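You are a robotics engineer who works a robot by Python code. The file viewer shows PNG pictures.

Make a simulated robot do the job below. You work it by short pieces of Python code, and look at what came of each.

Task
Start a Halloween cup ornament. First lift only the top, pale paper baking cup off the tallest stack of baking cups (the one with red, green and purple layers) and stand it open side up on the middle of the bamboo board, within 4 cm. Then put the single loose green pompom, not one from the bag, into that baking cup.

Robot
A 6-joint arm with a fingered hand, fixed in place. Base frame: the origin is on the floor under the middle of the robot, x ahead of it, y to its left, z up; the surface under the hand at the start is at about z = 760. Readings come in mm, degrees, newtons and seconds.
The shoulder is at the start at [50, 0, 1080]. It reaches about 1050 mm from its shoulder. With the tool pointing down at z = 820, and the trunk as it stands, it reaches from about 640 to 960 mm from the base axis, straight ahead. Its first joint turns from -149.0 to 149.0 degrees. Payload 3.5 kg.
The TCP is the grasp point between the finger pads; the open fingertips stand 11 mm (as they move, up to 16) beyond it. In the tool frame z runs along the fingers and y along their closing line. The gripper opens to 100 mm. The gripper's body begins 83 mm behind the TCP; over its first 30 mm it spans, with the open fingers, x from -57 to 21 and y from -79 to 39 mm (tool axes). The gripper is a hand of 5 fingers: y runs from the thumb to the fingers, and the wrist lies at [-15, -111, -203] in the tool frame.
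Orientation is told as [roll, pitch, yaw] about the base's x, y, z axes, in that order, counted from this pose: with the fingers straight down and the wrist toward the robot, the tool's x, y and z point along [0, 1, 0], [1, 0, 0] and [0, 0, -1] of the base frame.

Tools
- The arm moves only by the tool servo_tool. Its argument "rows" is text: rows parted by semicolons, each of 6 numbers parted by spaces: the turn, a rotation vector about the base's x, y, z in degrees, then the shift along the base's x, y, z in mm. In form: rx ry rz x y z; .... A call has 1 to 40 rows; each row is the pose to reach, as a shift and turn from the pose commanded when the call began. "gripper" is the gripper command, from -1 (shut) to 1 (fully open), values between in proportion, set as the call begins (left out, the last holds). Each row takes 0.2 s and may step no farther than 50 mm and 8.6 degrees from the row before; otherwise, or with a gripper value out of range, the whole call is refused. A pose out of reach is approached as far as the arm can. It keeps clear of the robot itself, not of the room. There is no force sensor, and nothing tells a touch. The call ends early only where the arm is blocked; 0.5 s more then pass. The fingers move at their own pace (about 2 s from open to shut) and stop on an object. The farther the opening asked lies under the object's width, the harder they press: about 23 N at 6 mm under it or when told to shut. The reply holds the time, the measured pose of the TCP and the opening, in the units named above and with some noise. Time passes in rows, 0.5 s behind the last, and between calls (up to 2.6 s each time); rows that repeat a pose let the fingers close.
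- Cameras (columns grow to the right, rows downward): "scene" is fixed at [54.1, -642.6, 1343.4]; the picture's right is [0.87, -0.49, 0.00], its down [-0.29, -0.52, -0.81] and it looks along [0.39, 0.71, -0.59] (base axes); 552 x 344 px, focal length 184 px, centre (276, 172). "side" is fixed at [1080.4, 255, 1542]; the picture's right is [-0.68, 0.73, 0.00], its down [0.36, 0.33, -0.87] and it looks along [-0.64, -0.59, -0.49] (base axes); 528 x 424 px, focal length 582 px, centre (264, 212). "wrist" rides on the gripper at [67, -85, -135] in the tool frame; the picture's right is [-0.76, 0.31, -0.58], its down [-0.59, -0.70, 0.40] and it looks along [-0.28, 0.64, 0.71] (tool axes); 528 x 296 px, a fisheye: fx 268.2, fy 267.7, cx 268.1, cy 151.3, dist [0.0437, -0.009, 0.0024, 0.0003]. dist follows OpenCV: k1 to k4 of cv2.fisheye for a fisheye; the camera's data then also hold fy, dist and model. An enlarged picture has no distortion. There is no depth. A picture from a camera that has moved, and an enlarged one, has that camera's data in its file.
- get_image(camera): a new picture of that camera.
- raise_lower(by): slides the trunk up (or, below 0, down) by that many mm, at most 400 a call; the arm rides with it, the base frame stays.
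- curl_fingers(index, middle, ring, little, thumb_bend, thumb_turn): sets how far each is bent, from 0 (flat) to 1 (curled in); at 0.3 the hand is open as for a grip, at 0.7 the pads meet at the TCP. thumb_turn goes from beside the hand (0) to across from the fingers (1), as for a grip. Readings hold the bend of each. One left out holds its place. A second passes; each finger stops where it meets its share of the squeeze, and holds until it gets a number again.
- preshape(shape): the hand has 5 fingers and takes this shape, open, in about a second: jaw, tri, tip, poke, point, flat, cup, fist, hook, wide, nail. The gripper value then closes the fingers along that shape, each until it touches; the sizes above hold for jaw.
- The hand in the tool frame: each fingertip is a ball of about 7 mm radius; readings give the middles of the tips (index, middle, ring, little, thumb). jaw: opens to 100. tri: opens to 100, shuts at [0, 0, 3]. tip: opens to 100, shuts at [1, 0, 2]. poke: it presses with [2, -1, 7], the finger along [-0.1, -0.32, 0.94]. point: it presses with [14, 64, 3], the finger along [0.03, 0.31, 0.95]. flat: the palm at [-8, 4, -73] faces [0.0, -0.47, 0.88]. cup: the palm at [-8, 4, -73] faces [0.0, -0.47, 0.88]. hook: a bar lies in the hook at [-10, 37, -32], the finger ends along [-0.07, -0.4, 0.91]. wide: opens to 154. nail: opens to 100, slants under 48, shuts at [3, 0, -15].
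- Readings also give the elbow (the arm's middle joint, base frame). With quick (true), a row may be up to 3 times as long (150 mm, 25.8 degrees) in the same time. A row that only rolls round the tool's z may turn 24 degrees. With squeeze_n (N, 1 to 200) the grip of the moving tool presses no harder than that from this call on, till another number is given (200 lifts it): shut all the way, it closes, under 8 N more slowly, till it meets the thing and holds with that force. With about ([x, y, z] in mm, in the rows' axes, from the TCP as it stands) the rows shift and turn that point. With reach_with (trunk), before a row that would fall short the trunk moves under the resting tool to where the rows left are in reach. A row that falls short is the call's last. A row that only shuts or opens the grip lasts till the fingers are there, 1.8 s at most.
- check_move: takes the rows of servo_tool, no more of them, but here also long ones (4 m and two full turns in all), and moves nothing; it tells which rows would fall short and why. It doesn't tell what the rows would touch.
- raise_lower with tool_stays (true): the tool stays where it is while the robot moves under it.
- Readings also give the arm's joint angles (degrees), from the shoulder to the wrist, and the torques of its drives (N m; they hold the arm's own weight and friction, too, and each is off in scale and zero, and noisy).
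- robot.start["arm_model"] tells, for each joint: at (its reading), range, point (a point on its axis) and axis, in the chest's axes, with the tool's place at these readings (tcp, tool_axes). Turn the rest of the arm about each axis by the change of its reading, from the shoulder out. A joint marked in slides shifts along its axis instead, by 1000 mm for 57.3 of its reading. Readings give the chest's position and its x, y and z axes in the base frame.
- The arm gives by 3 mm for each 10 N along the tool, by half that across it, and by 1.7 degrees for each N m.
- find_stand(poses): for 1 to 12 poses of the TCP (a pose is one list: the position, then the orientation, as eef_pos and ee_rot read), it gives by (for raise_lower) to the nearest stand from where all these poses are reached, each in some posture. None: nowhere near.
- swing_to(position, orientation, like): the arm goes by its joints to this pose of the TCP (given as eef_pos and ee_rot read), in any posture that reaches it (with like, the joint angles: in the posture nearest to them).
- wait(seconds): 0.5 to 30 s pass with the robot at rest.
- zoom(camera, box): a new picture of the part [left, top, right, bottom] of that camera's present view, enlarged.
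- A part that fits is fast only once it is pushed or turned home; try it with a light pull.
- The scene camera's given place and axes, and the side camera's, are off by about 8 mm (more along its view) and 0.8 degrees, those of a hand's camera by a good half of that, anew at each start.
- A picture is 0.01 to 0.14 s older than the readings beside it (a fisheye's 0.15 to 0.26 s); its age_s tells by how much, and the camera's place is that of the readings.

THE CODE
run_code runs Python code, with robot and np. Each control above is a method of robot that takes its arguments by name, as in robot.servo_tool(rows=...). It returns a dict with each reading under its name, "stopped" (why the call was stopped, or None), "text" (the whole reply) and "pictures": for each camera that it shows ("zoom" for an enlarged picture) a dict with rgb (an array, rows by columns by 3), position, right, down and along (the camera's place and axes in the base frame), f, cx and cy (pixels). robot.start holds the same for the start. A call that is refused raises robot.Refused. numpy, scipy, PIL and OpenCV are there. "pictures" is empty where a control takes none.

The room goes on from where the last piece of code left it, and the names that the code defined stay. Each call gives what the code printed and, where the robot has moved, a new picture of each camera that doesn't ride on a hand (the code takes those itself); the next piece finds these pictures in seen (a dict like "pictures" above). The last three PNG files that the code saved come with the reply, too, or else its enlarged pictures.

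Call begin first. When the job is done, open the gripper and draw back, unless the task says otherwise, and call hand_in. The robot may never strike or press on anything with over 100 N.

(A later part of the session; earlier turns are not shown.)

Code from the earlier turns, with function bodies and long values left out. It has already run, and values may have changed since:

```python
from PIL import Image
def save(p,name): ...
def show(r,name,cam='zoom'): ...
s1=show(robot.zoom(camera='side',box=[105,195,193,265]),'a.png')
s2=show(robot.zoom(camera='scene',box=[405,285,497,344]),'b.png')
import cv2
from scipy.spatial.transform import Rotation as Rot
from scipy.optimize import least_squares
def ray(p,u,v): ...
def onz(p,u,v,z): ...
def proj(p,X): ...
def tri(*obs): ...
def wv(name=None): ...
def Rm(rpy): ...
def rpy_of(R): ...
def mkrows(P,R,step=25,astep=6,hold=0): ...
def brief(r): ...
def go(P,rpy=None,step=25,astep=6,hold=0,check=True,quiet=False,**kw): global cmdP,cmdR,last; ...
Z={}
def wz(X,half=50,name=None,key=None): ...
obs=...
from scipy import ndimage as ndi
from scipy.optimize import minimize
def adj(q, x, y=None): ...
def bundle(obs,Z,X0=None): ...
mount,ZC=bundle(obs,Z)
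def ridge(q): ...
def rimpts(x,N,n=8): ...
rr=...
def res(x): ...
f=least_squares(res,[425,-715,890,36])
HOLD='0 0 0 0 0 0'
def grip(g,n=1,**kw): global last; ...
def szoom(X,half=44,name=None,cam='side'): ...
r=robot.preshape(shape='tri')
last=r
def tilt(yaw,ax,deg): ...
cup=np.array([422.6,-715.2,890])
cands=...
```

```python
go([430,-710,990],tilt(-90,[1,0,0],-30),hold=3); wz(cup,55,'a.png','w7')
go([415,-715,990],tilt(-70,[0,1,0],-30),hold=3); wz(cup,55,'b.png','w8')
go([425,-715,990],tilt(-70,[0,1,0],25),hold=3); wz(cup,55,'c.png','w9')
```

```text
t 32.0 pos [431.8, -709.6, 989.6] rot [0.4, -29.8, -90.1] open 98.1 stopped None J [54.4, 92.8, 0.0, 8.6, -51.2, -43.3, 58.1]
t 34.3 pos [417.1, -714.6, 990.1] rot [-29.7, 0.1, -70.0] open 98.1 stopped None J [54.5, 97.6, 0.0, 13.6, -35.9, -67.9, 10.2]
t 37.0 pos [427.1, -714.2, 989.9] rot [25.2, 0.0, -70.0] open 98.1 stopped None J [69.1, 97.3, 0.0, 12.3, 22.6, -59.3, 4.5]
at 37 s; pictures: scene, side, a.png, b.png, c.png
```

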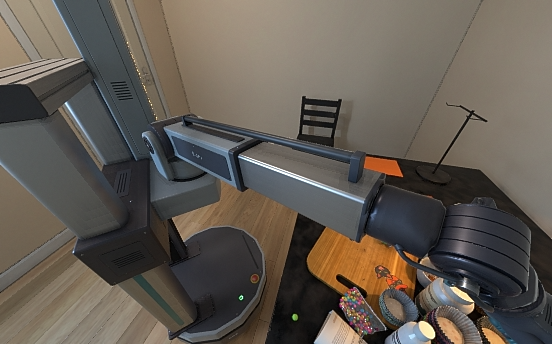

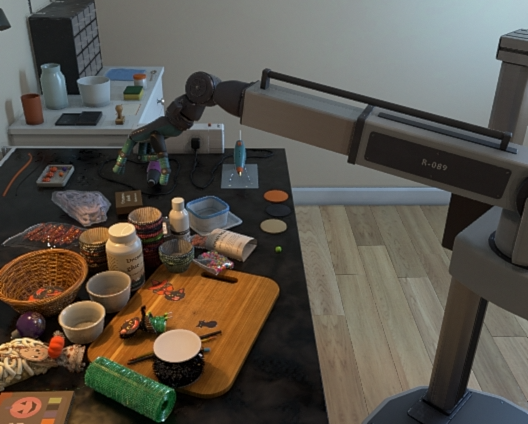

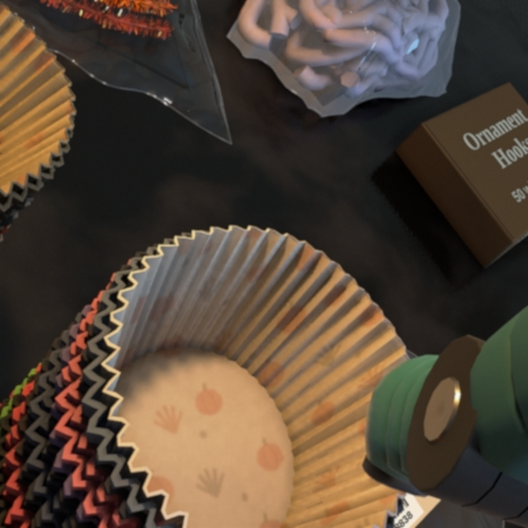

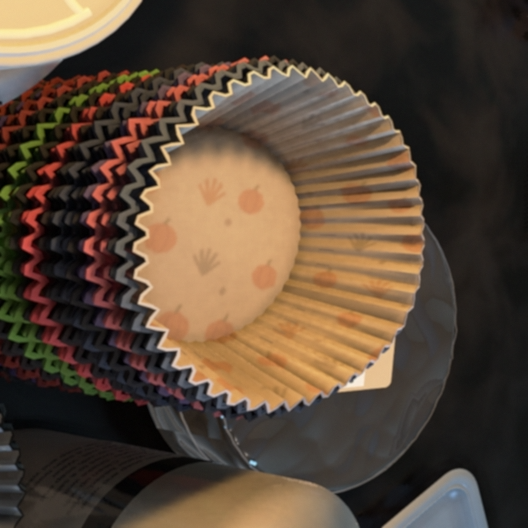

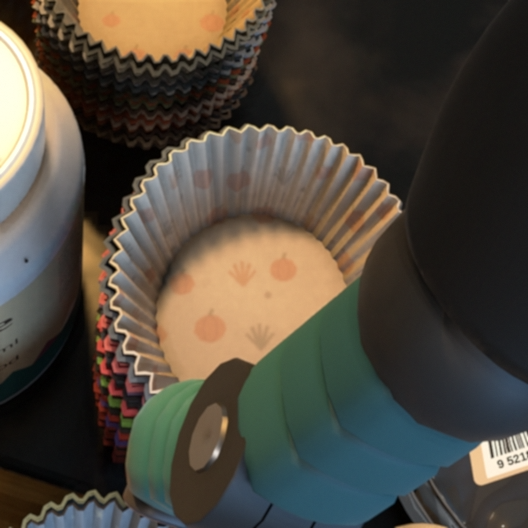

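```python
obs['d1'].update(w7=(203,435),w8=(228,222),w9=(268,295))
obs['d2'].update(w7=(222,508),w8=(222,291))
obs['A'].update(w7=(208,402),w8=(251,200),w9=(283,269))
obs['B'].update(w7=(270,456),w8=(264,275))
obs['C'].update(w8=(161,238),w9=(210,328))
mount,ZC=bundle(obs,Z)
f=least_squares(res,[425,-715,890,36]); print(f.x,np.std(f.fun)); rim0=f.x
RG={w:ridge(Z[w]) for w in Z}
def score(x,N,ws,RG=RG):
    P=rimpts(x,N); s=0
    for w in ws:
        uv=proj(ZC[w],P); s+=np.clip(ndi.map_coordinates(RG[w],[uv[:,1],uv[:,0]],order=1),-15,30).mean()
    return s/len(ws)
ws=['w1','w2','w3','w4','w5','w6','w8']
out=[]
for N in range(38,52):
    for ph in np.arange(0,1,0.1)*2*np.pi/N:
        out.append((score([*rim0,1.0,ph,0,0],N,ws),N,ph))
out.sort(reverse=True); print(out[:5])
_,N,ph=out[0]
sc=np.array([1,1,1,1,0.5,0.03,0.02,0.02]); x0=np.array([*rim0,1.0,ph,0,0])
f=minimize(lambda y:-score(x0+y*sc,N,ws),np.zeros(8),method='Powell'); rimx=x0+f.x*sc; print(N,np.round(rimx,3).tolist(),f.fun)
def overlay(q,sets,name):
    im=cv2.resize(q['rgb'],None,fx=2,fy=2,interpolation=cv2.INTER_CUBIC)
    for P,col in sets:
        for u,v in proj(q,P): cv2.circle(im,(int(round(2*u+.5)),int(round(2*v+.5))),1,col,-1)
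    Image.fromarray(im).save(name)
overlay(ZC['w8'],[(rimpts(rimx,N),(0,255,0)),(rimpts(rimx,N)-[0,0,4],(0,200,255))],'a.png')
```

```text
mount [-0.48  0.05 -0.52  0.02 -0.85 -1.14] sd [0.26 0.25 0.29 1.38 1.44 2.09]
[[-0.01  0.04 -0.02 -0.35 -0.18 -0.13]
 [-0.04  0.08 -0.01 -0.78 -0.39  0.13]
 [ 0.05  0.01 -0.02 -0.15  0.52 -0.16]
 [-0.03 -0.02  0.01  0.32 -0.38  0.07]
 [ 0.02 -0.   -0.01 -0.04  0.21 -0.07]
 [-0.   -0.02  0.01  0.29  0.08  0.17]
 [-0.02 -0.   -0.   -0.05 -0.2   0.17]
 [-0.    0.04 -0.   -0.46 -0.17  0.1 ]
 [ 0.04 -0.04 -0.    0.57  0.52 -0.38]
 [ 0.   -0.05  0.02  0.63  0.04  0.08]]
rms 1.8224891883511167
d1 [ 422.75 -720.38  859.87] [0.43 0.46 2.02]
d2 [ 409.65 -712.25  859.31] [0.43 0.43 2.06]
A [ 424.14 -727.74  859.88] [0.44 0.5  2.03]
B [ 406.62 -722.88  859.95] [0.44 0.46 2.03]
C [ 428.06 -705.2   859.55] [0.45 0.42 2.03]
[ 422.76 -715.26  889.98   34.87] 0.5689877181176254
[(np.float64(9.268368832064752), 47, np.float64(0.12031631439280059)), (np.float64(8.263642681943065), 46, np.float64(0.12293188644481799)), (np.float64(8.211790802088071), 47, np.float64(0.0)), (np.float64(7.520738143832098), 47, np.float64(0.10694783501582275)), (np.float64(7.424104629226934), 46, np.float64(0.0))]
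47 [422.296, -715.42, 889.611, 34.987, 0.942, 0.12, 0.006, 0.019] -12.536244129757973
at 37 s; pictures: a.png
```

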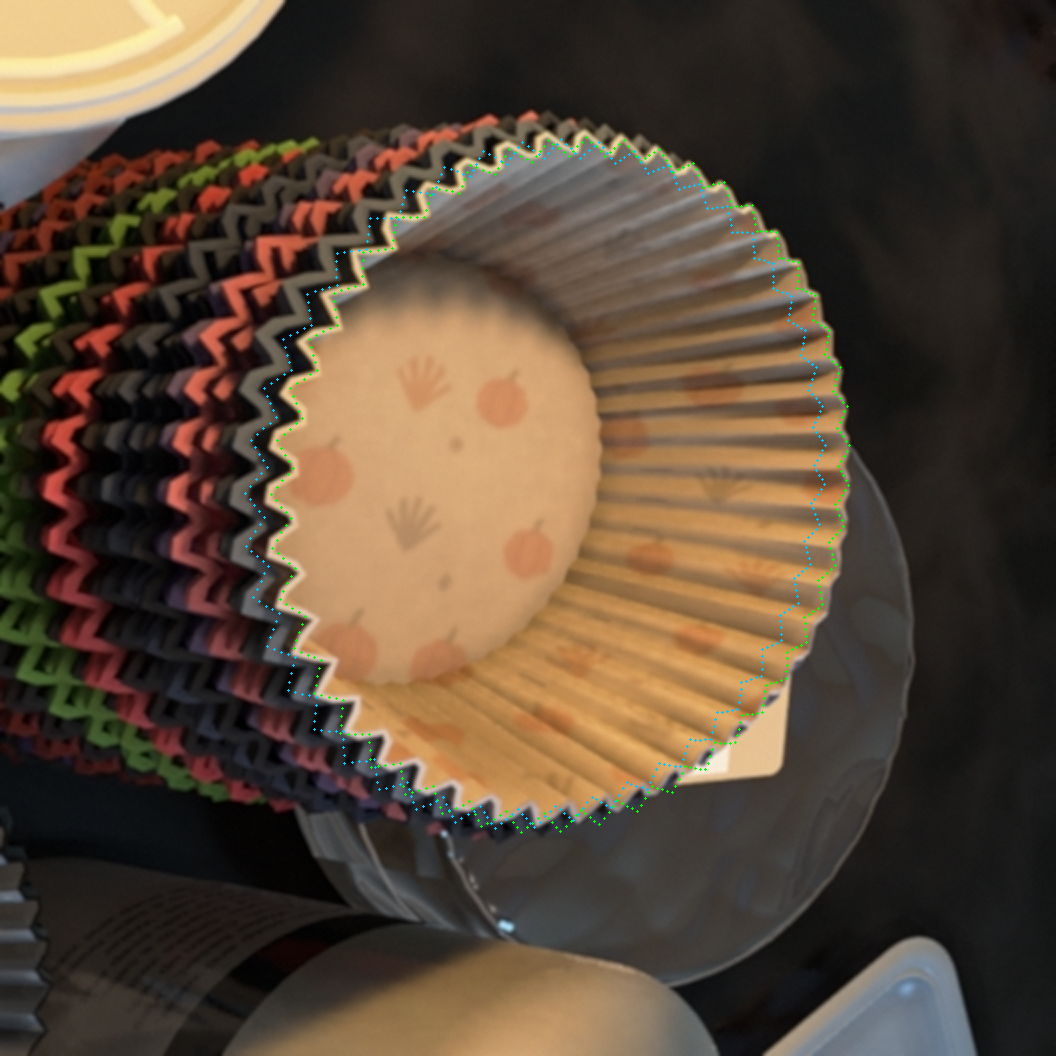

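```python
for k,o in obs.items(): print(k,tri(*[(ZC[w],*uv) for w,uv in o.items()]),list(o))
masks={}
for w in ws+['w7','w9']:
    m=np.zeros(Z[w]['rgb'].shape[:2],np.uint8); cv2.fillPoly(m,[np.round(proj(ZC[w],rimpts(rimx,N))).astype(np.int32)],1)
    masks[w]=ndi.binary_dilation(m,iterations=4)
RG2={}
for w in masks:
    g=np.log(Z[w]['rgb'].astype(float).mean(2)+10); k=(~masks[w]).astype(float)
    a=ndi.gaussian_filter(g*k,1.2)/(ndi.gaussian_filter(k,1.2)+1e-6); b=ndi.gaussian_filter(g*k,4)/(ndi.gaussian_filter(k,4)+1e-6)
    RG2[w]=(a-b)*k*50
ws2=['w1','w2','w3','w4','w5','w6','w7','w8']
out=[]
for N2 in range(42,52):
 for ph in np.arange(0,1,0.125)*2*np.pi/N2:
  for dz in (2,3,4,5,6):
   for dr in (0,0.7,1.4,2.1):
    x=rimx.copy(); x[2]-=dz; x[3]+=dr; x[5]=ph; x[4]=1.2
    out.append((round(score(x,N2,ws2,RG2),2),N2,round(ph,3),dz,dr))
out.sort(reverse=True); print(out[:10])
_,N2,ph,dz,dr=out[0]; x0=rimx.copy(); x0[2]-=dz; x0[3]+=dr; x0[5]=ph
f=minimize(lambda y:-score(x0+y*sc*0.3,N2,ws2,RG2),np.zeros(8),method='Nelder-Mead',options=dict(initial_simplex=np.r_[np.zeros((1,8)),np.eye(8)],maxfev=3000)); rim2x=x0+f.x*sc*0.3; print(N2,np.round(rim2x,3).tolist(),f.fun)
overlay(ZC['w8'],[(rimpts(rim2x,N2),(0,255,0))],'a.png')
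overlay(ZC['w5'],[(rimpts(rim2x,N2),(0,255,0))],'b.png')
```

```text
d1 (array([ 422.7, -720.4,  859.8]), [0.0, 0.1, 0.1, 0.2, 0.0, 0.1, 0.2, 0.0, 0.0]) ['w1', 'w2', 'w3', 'w4', 'w5', 'w6', 'w7', 'w8', 'w9']
d2 (array([ 409.7, -712.5,  857.9]), [0.3, 0.4, 0.9, 1.1, 0.5, 0.5, 3.4, 0.9]) ['w1', 'w2', 'w3', 'w4', 'w5', 'w6', 'w7', 'w8']
A (array([ 424.2, -727.7,  860. ]), [0.5, 0.1, 0.0, 0.1, 0.1, 0.2, 0.2, 0.0, 0.1, 0.1]) ['w0', 'w1', 'w2', 'w3', 'w4', 'w5', 'w6', 'w7', 'w8', 'w9']
B (array([ 406.6, -722.9,  859.8]), [0.1, 0.1, 0.2, 0.1, 0.1, 0.3, 0.0, 0.3, 0.2]) ['w0', 'w1', 'w2', 'w3', 'w4', 'w5', 'w6', 'w7', 'w8']
C (array([ 428.1, -705.2,  859.5]), [0.4, 0.3, 0.1, 0.1, 0.2, 0.2, 0.1, 0.3, 0.1]) ['w0', 'w1', 'w2', 'w3', 'w4', 'w5', 'w6', 'w8', 'w9']
[(np.float64(2.52), 48, np.float64(0.0), 2, 2.1), (np.float64(2.25), 47, np.float64(0.117), 3, 1.4), (np.float64(2.25), 47, np.float64(0.0), 2, 2.1), (np.float64(2.08), 47, np.float64(0.117), 2, 2.1), (np.float64(2.06), 48, np.float64(0.016), 2, 2.1), (np.float64(2.05), 50, np.float64(0.031), 2, 2.1), (np.float64(2.04), 49, np.float64(0.016), 2, 2.1), (np.float64(1.97), 46, np.float64(0.12), 2, 2.1), (np.float64(1.95), 48, np.float64(0.0), 3, 2.1), (np.float64(1.94), 47, np.float64(0.117), 4, 1.4)]
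48 [422.522, -715.985, 887.992, 37.143, 1.002, 0.021, -0.014, 0.026] -3.115297631469822
at 37 s; pictures: a.png, b.png
```

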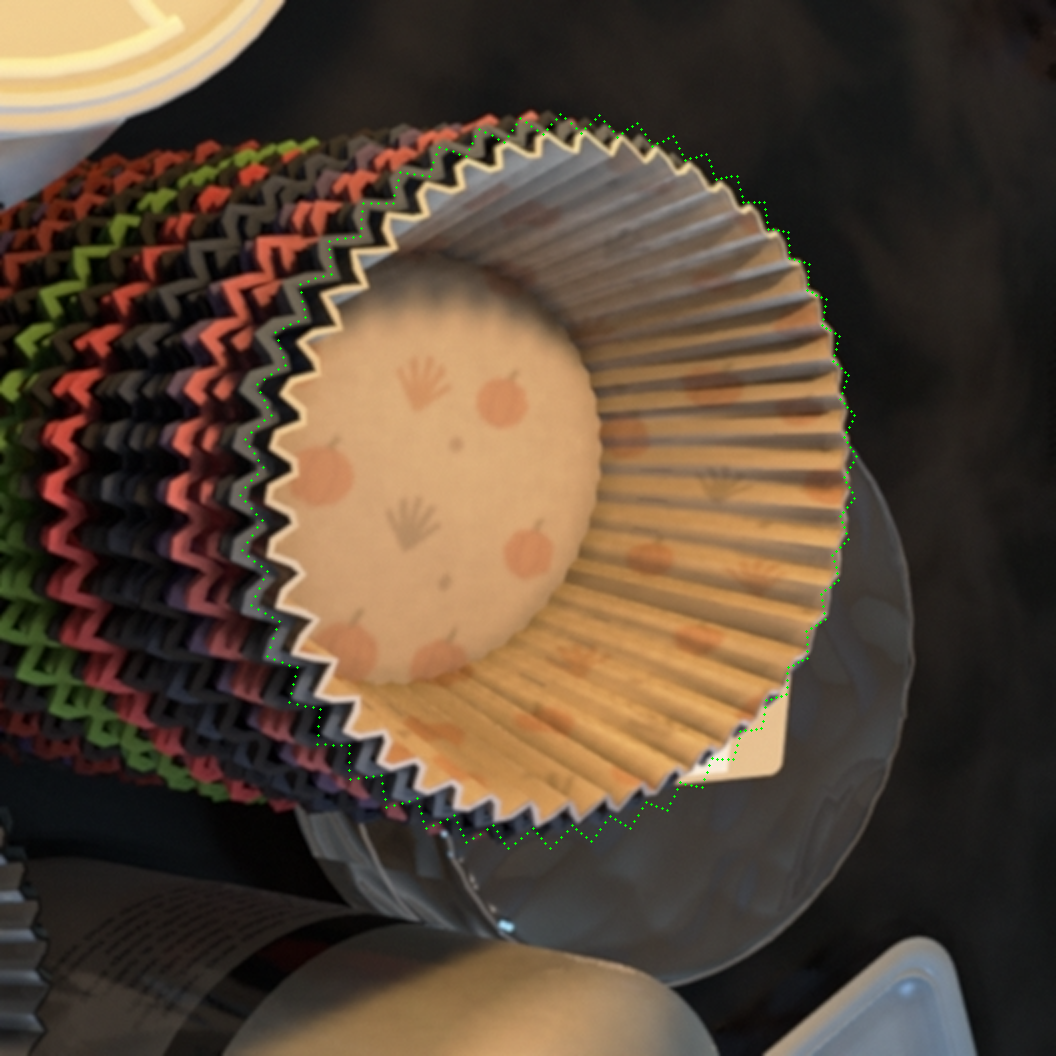

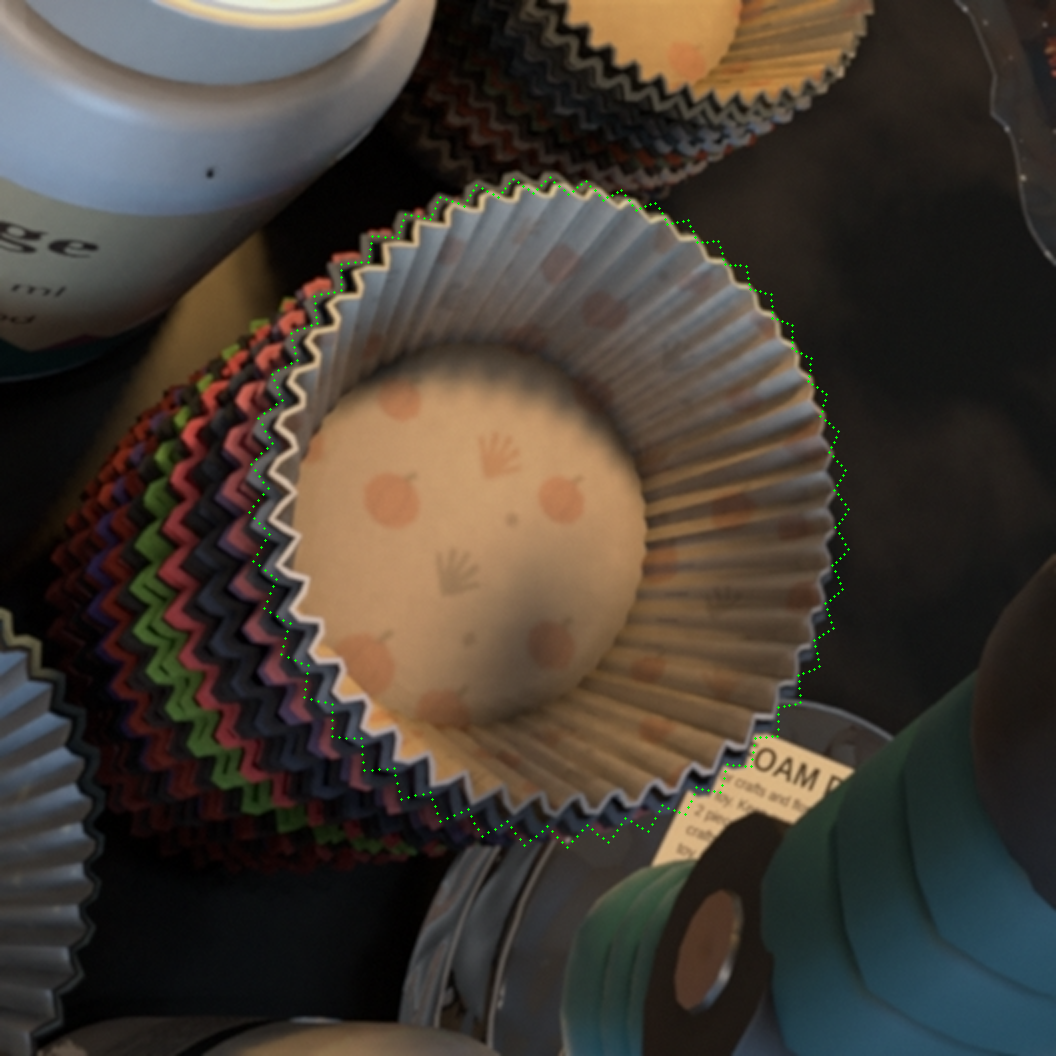

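```python
go([422.5,-715,990],[0,0,-90],hold=2)
del obs['d2']['w7']
mount,ZC=bundle(obs,Z)
x0=rimx.copy(); f=minimize(lambda y:-score(x0+y*sc,N,ws),np.zeros(8),method='Powell'); rimx=x0+f.x*sc; print(N,np.round(rimx,3).tolist(),f.fun)
def crop(q,box,k,name):
    im=Image.fromarray(q['rgb']).crop(box); im=im.resize((im.width*k,im.height*k),Image.BICUBIC); im.save(name)
crop(s1,(125,60,365,240),5,'a.png')
crop(s2,(120,100,340,330),5,'b.png')
```

```text
t 38.9 pos [422.9, -714.3, 991.1] rot [0.3, 0.0, -89.9] open 98.1 stopped None J [59.2, 99.3, 0.0, 13.1, -19.3, -67.4, 33.2]
mount [-0.49  0.12 -0.5  -0.09 -0.88 -1.03] sd [0.26 0.25 0.29 1.38 1.43 2.07]
[[-0.01  0.05 -0.03 -0.38 -0.15 -0.15]
 [-0.04  0.07 -0.01 -0.71 -0.37  0.11]
 [ 0.05  0.01 -0.01 -0.14  0.5  -0.17]
 [-0.03 -0.02  0.01  0.28 -0.43  0.09]
 [ 0.02  0.   -0.01 -0.06  0.18 -0.02]
 [-0.   -0.02  0.01  0.28  0.04  0.14]
 [-0.02 -0.   -0.01 -0.04 -0.23  0.12]
 [-0.01  0.02 -0.02 -0.39 -0.03  0.14]
 [ 0.04 -0.03  0.    0.45  0.49 -0.35]
 [ 0.   -0.06  0.02  0.7   0.04  0.08]]
rms 0.4561551480142213
d1 [ 422.68 -720.42  860.22] [0.43 0.46 2.  ]
d2 [ 409.68 -712.17  860.5 ] [0.43 0.42 2.02]
A [ 424.06 -727.77  860.25] [0.44 0.5  2.01]
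B [ 406.59 -722.89  860.34] [0.43 0.46 2.01]
C [ 428.   -705.24  860.09] [0.45 0.42 2.01]
47 [422.244, -715.429, 890.055, 34.929, 0.938, 0.119, 0.006, 0.019] -12.51090572714089
at 39 s; pictures: scene, side, a.png, b.png
```

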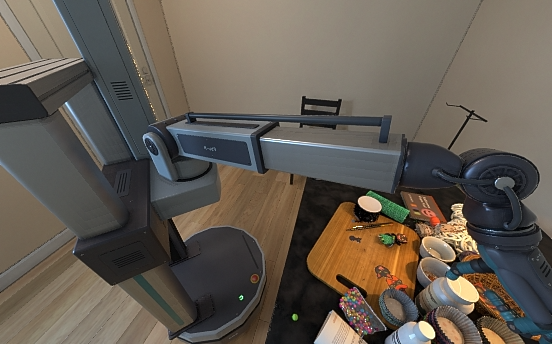

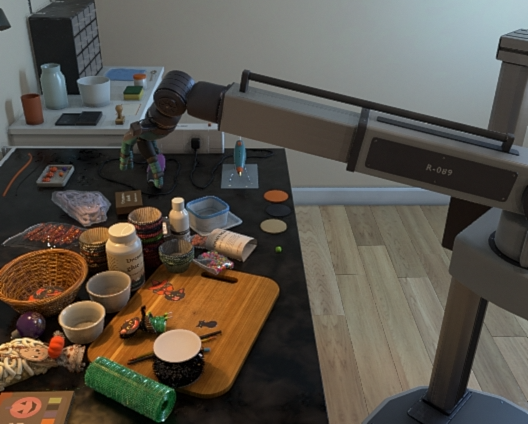

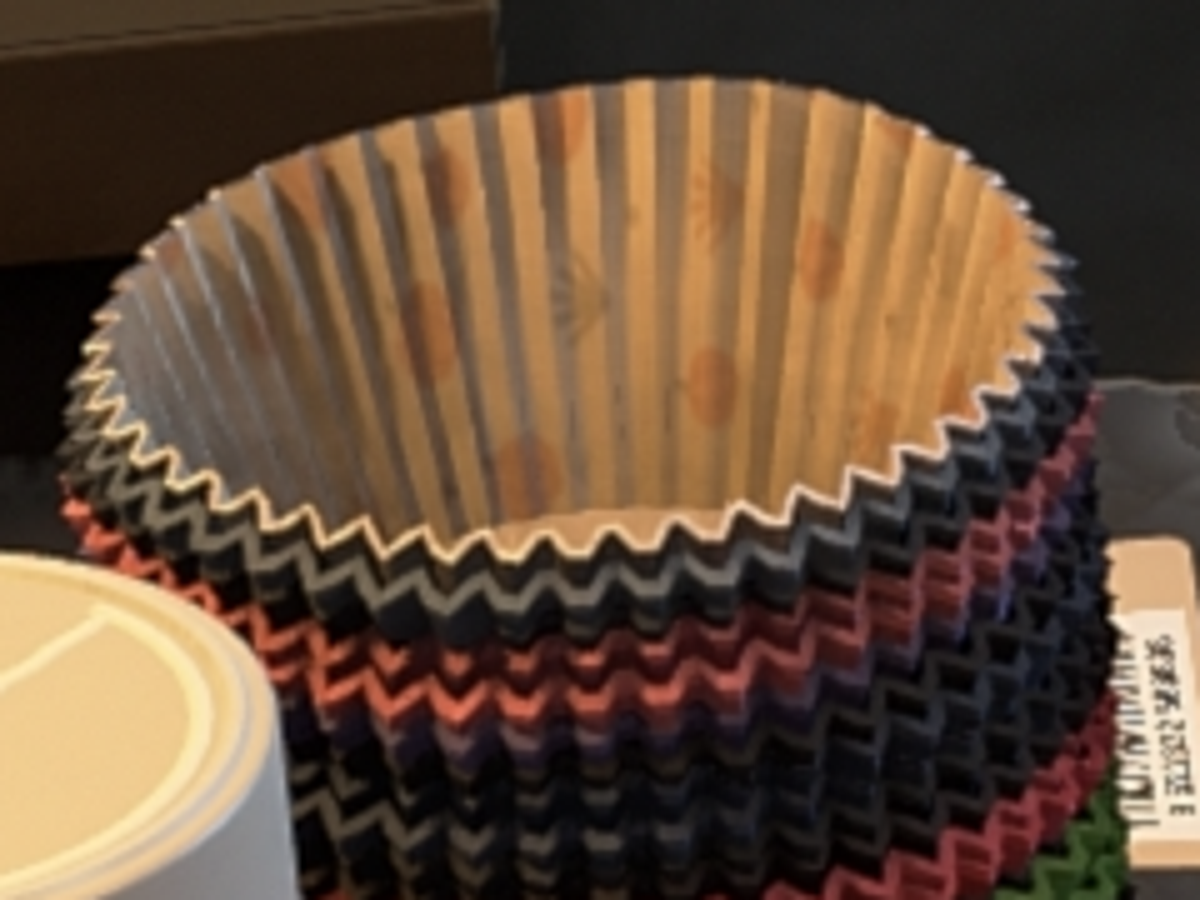

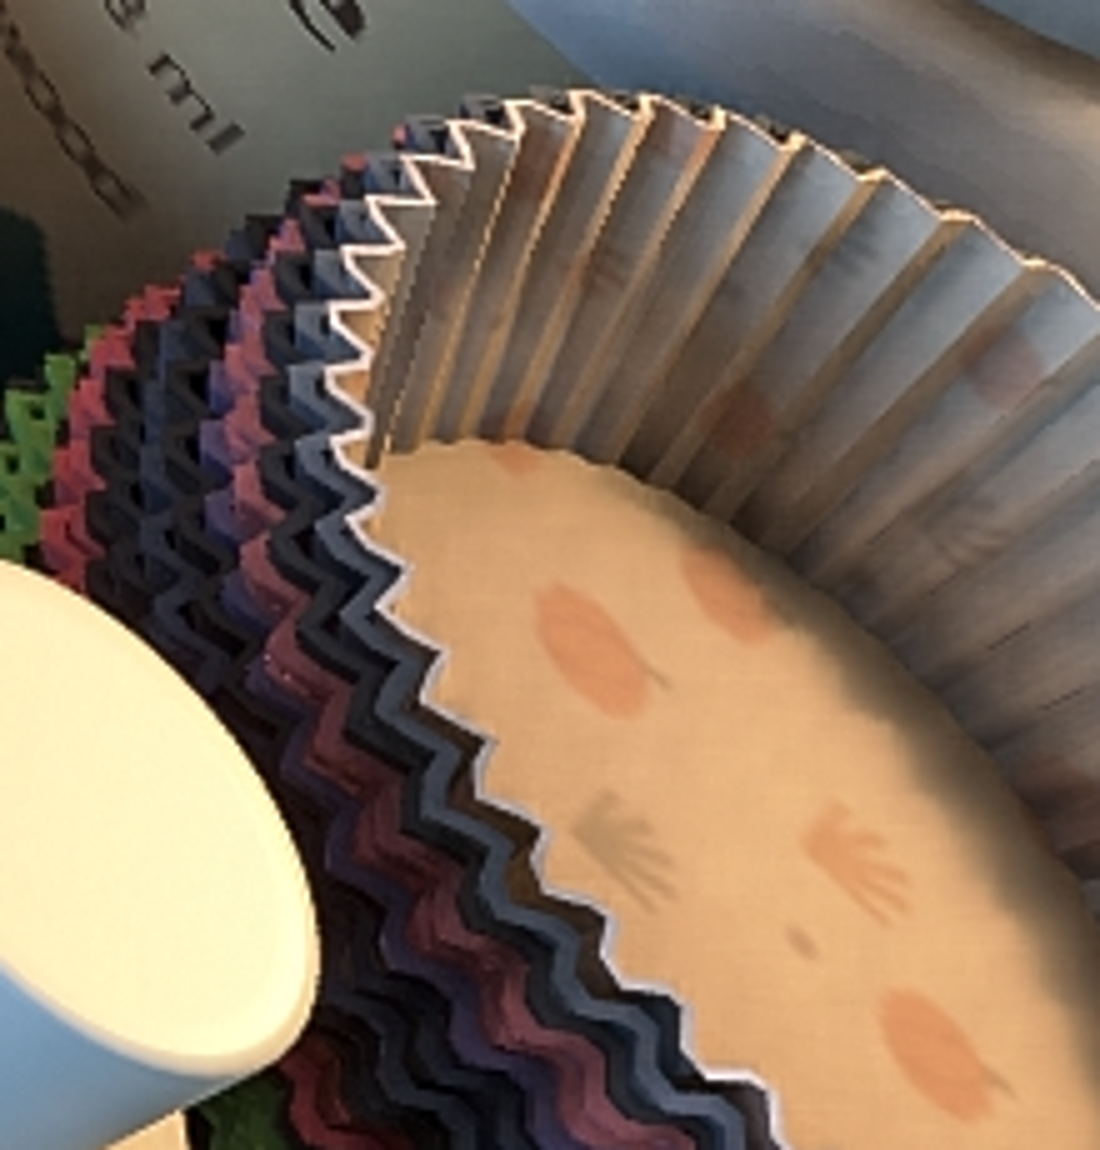

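```python
def avg(n=6):
    global last
    rs=[robot.wait(seconds=0.5) for i in range(n)]; last=rs[-1]
    P=np.array([r['eef_pos'] for r in rs]); T=np.array([r['fingertips'] for r in rs]); O=np.array([r['opening'] for r in rs]); Q=np.array([r['ee_rot'] for r in rs])
    print('pos',P.mean(0),P.std(0),'rot',Q.mean(0),'open',O.mean().round(1),O.std().round(1),'\n tips',T.mean(0).round(1).tolist(),T.std(0).max().round(2))
    return P.mean(0),Q.mean(0),T.mean(0)
grip(0.44,4); avg(4)
go([422.3,-715.4,930],hold=1)
go([422.3,-715.4,915],step=5,hold=2)
hv=avg(4)
sA=szoom([422,-715,900],44,'a.png'); cA=szoom([422,-715,900],46,'b.png','scene'); wA=wz(cup,85,'c.png')
```

```text
g 0.44 open 72.1 bend [0.41, 0.42, 0.93, 0.96, 0.41, 0.99] tips [[9.3, 42.7, 2.6], [-8.8, 42.7, 3.7], [-23.0, -16.3, -40.7], [-32.5, -15.7, -48.9], [-0.6, -44.4, 3.1]] pos [422.9, -714.3, 991.1] None
pos [ 422.9 -714.3  991.1] [0. 0. 0.] rot [  0.3   0.  -89.9] open 72.2 0.0 
 tips [[9.3, 42.7, 2.6], [-8.8, 42.7, 3.7], [-24.5, -16.1, -41.3], [-32.5, -15.7, -48.9], [-0.6, -44.4, 3.1]] 0.0
t 43.7 pos [423.6, -713.3, 930.6] rot [0.3, 0.0, -89.9] open 72.2 stopped None J [59.2, 94.4, 0.0, 12.7, -20.1, -62.8, 35.0]
t 44.7 pos [423.0, -715.4, 915.9] rot [0.3, 0.0, -89.9] open 72.2 stopped None J [59.3, 93.2, 0.0, 12.7, -20.3, -61.6, 35.4]
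pos [ 423.   -715.43  916.1 ] [0.   0.04 0.  ] rot [  0.3   0.  -89.9] open 72.2 0.0 
 tips [[9.3, 42.7, 2.6], [-8.8, 42.7, 3.7], [-24.5, -16.1, -41.3], [-32.5, -15.7, -48.9], [-0.6, -44.4, 3.1]] 0.0
at 47 s; pictures: scene, side, a.png, b.png, c.png
```

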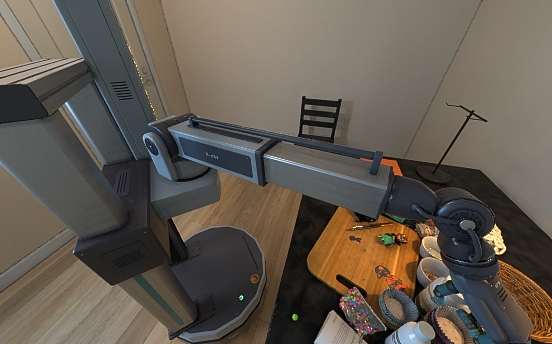

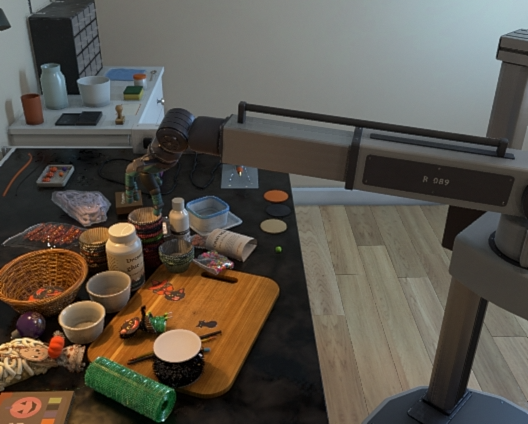

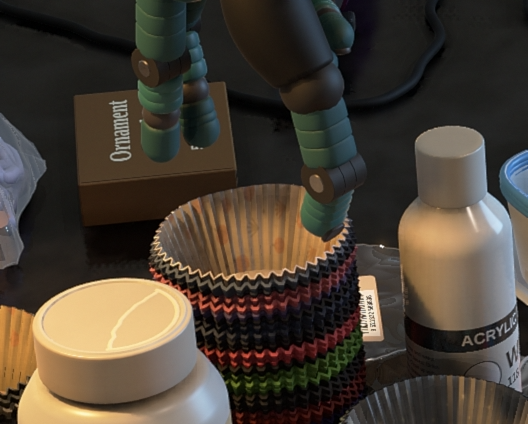

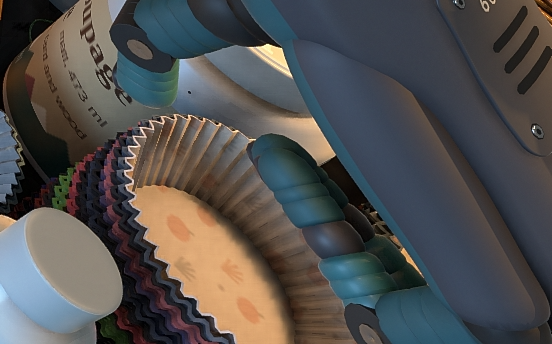

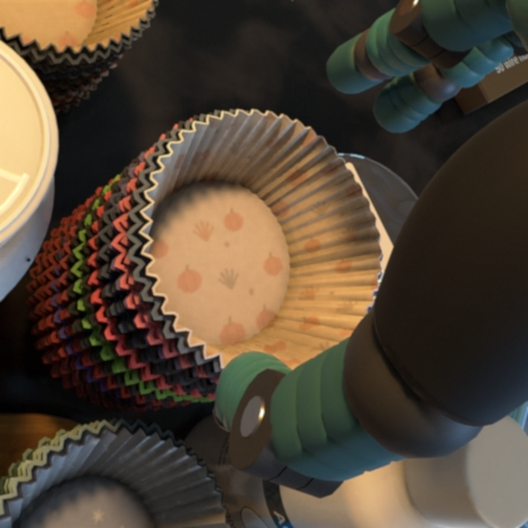

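```python
def align(q,x=None,N=47,rng=45):
    x=rimx if x is None else x
    g=ridge(q); uv=proj(q,rimpts(x,N)); H,W=g.shape
    def s(d): 
        return -np.clip(ndi.map_coordinates(g,[uv[:,1]+d[1],uv[:,0]+d[0]],order=1),-15,30).mean()
    best=min((s((a,b)),a,b) for a in range(-rng,rng+1) for b in range(-rng,rng+1))
    f=minimize(s,best[1:],method='Nelder-Mead'); r=dict(q); r['cx']=q['cx']+f.x[0]; r['cy']=q['cy']+f.x[1]; print('shift',f.x,f.fun); return r
def ball(q,c,r=7,n=40):
    d=c-q['position']; d/=np.linalg.norm(d); a=np.cross(d,[0,0,1]); a/=np.linalg.norm(a); b=np.cross(d,a)
    t=np.linspace(0,2*np.pi,n,endpoint=False); return c+r*(np.cos(t)[:,None]*a+np.sin(t)[:,None]*b)
def tipsW(P,R,T): return np.array(P)+np.array(T)@R.T
TW=tipsW(hv[0],Rm(hv[1]),hv[2])[[0,1,4]]; print(TW)
def ov2(q,sets,name,box,k=4):
    im=cv2.resize(q['rgb'],None,fx=k,fy=k,interpolation=cv2.INTER_CUBIC)
    im=(255*(im/255.)**0.7).astype(np.uint8)
    for P,col in sets:
        for u,v in proj(q,P): cv2.circle(im,(int(round(k*(u+.5)-.5)),int(round(k*(v+.5)-.5))),1,col,-1)
    Image.fromarray(im).crop([k*b for b in box]).save(name)
sA2=align(sA); cA2=align(cA); wA2=align(adj(wA,mount),rng=10)
for q,nm,box,k in ((sA2,'a.png',(120,90,380,300),4),(cA2,'b.png',(90,30,380,344),3),(wA2,'c.png',(120,20,450,440),3)):
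    ov2(q,[(rimpts(rimx,47),(0,255,0))]+[(ball(q,c),(255,255,0)) for c in TW],nm,box,k)
```

```text
[[ 432.39 -758.11  913.55]
 [ 414.29 -758.14  912.35]
 [ 422.34 -671.03  913.  ]]
shift [-15.45  -8.69] -15.905616452854929
shift [-6.95 13.  ] -4.850448809190722
shift [-1.3  -0.81] -12.18250882912551
at 47 s; pictures: a.png, b.png, c.png
```

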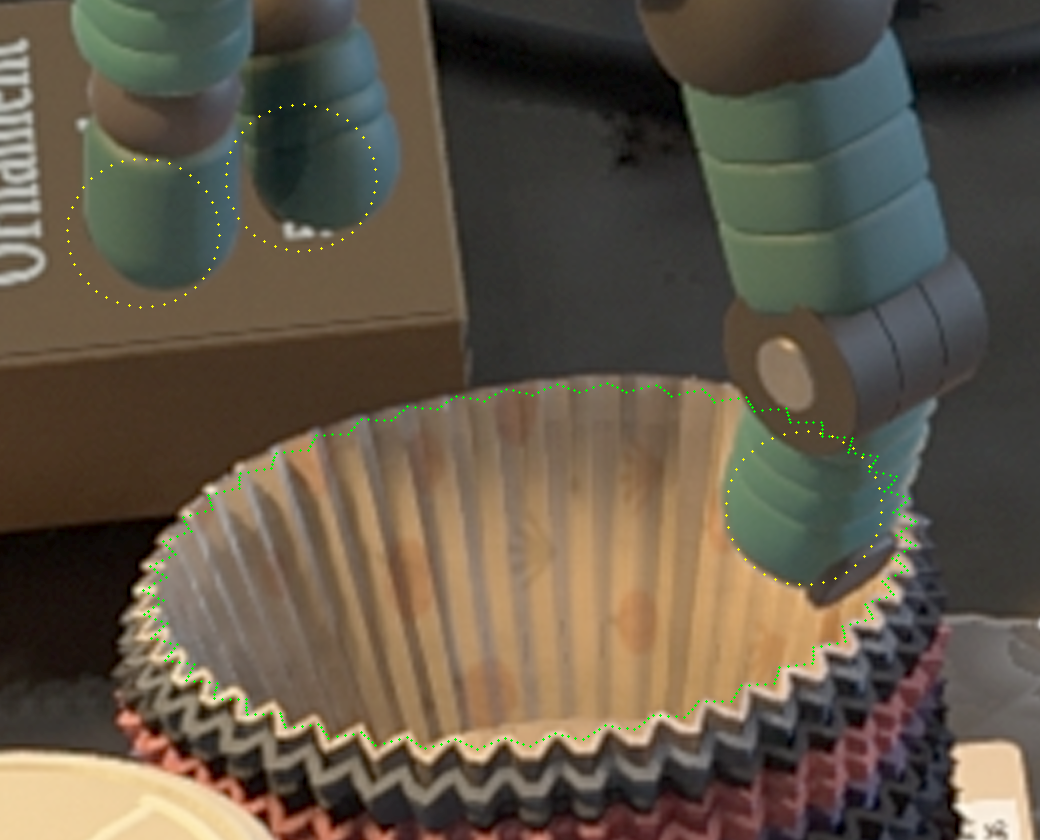

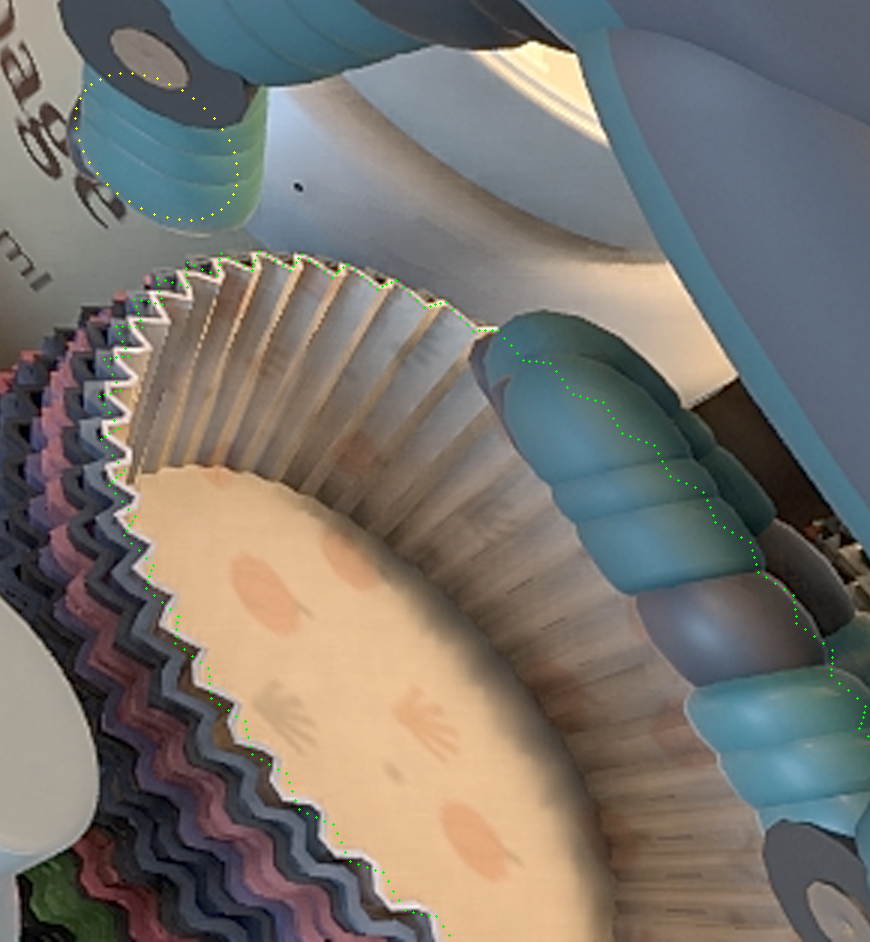

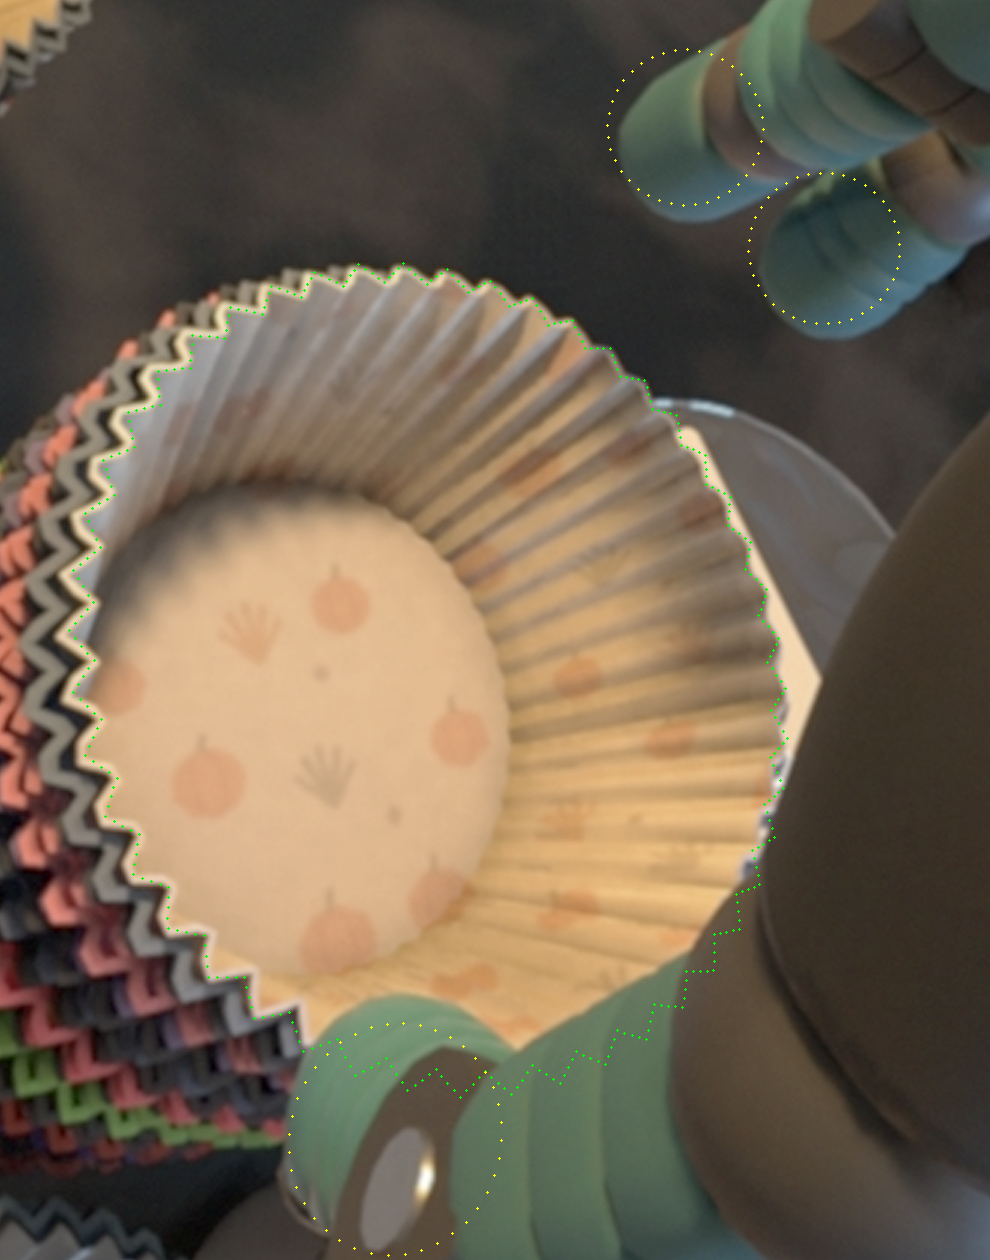

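```python
grip(0.68,3,squeeze_n=2)
go([422.3,-715.6,896],step=4,hold=2)
sB=szoom([422,-715,890],44,'a.png')
for i in range(3):
    r=grip(0.1,3,squeeze_n=2)
sC=szoom([422,-715,890],44,'b.png'); wC=wz(cup,85,'c.png')
```

```text
g 0.68 open 82.7 bend [0.37, 0.37, 0.93, 0.96, 0.37, 0.98] tips [[9.1, 47.4, 1.5], [-8.9, 48.3, 3.2], [-24.5, -16.1, -41.3], [-32.5, -15.7, -48.9], [-0.5, -49.9, 3.1]] pos [423.0, -715.4, 916.1] None
t 49.4 pos [423.0, -716.1, 896.4] rot [0.3, 0.0, -89.9] open 82.7 stopped None J [59.3, 91.6, 0.0, 12.7, -20.5, -60.2, 36.0]
g 0.1 open 53.1 bend [0.51, 0.49, 0.96, 0.99, 0.47, 1.0] tips [[9.7, 30.8, 4.1], [-9.5, 32.7, 3.9], [-23.6, -17.7, -46.3], [-33.2, -16.6, -53.6], [-0.1, -38.0, 1.8]] pos [423.0, -715.9, 896.6] None
g 0.1 open 51.9 bend [0.51, 0.49, 0.96, 0.98, 0.47, 1.0] tips [[8.4, 31.2, 3.9], [-9.5, 32.7, 3.9], [-23.1, -16.8, -43.5], [-32.4, -15.7, -52.1], [-0.2, -39.2, 3.7]] pos [423.0, -716.0, 896.7] None
g 0.1 open 54.2 bend [0.51, 0.5, 0.96, 0.98, 0.46, 1.0] tips [[8.8, 30.9, 3.9], [-9.5, 32.7, 3.9], [-23.8, -18.2, -44.0], [-32.7, -16.3, -51.4], [0.0, -38.2, 3.4]] pos [423.0, -716.0, 896.7] None
at 54 s; pictures: scene, side, a.png, b.png, c.png
```

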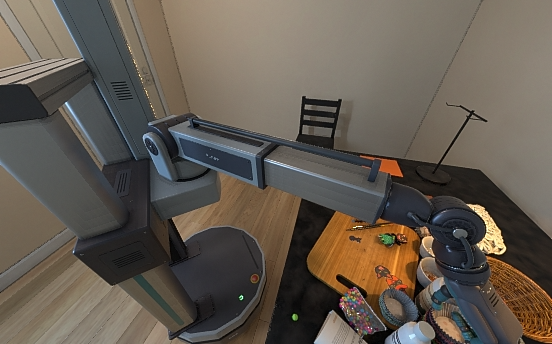

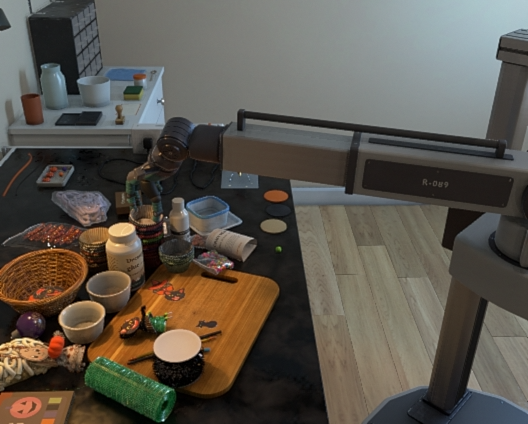

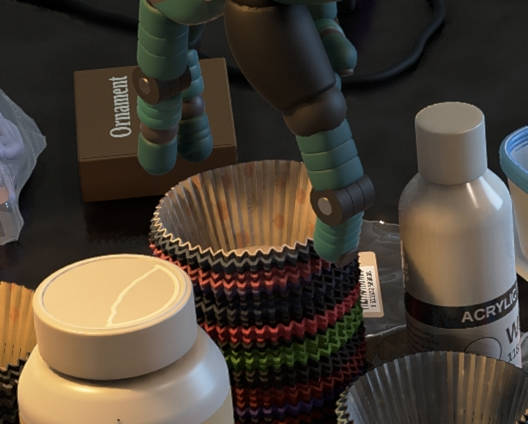

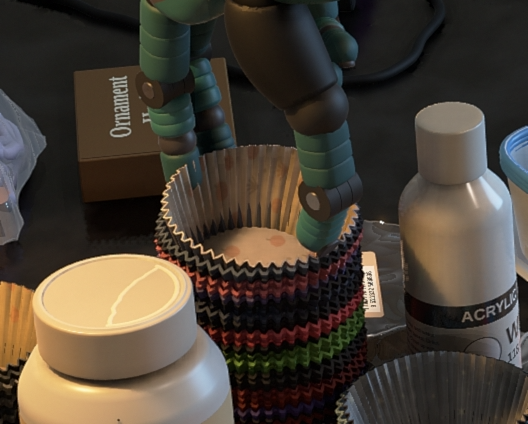

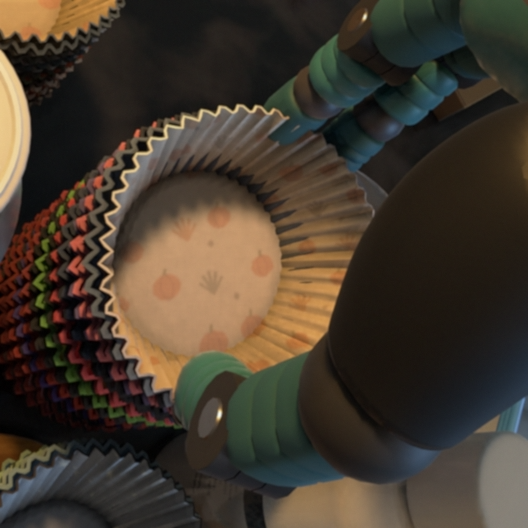

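```python
cC=szoom([422,-715,890],46,None,'scene')
crop(sC,(130,100,390,320),4,'a.png'); crop(cC,(60,30,500,344),2,'b.png'); crop(wC,(70,60,420,440),3,'c.png')
```

```text
at 57 s; pictures: a.png, b.png, c.png
```

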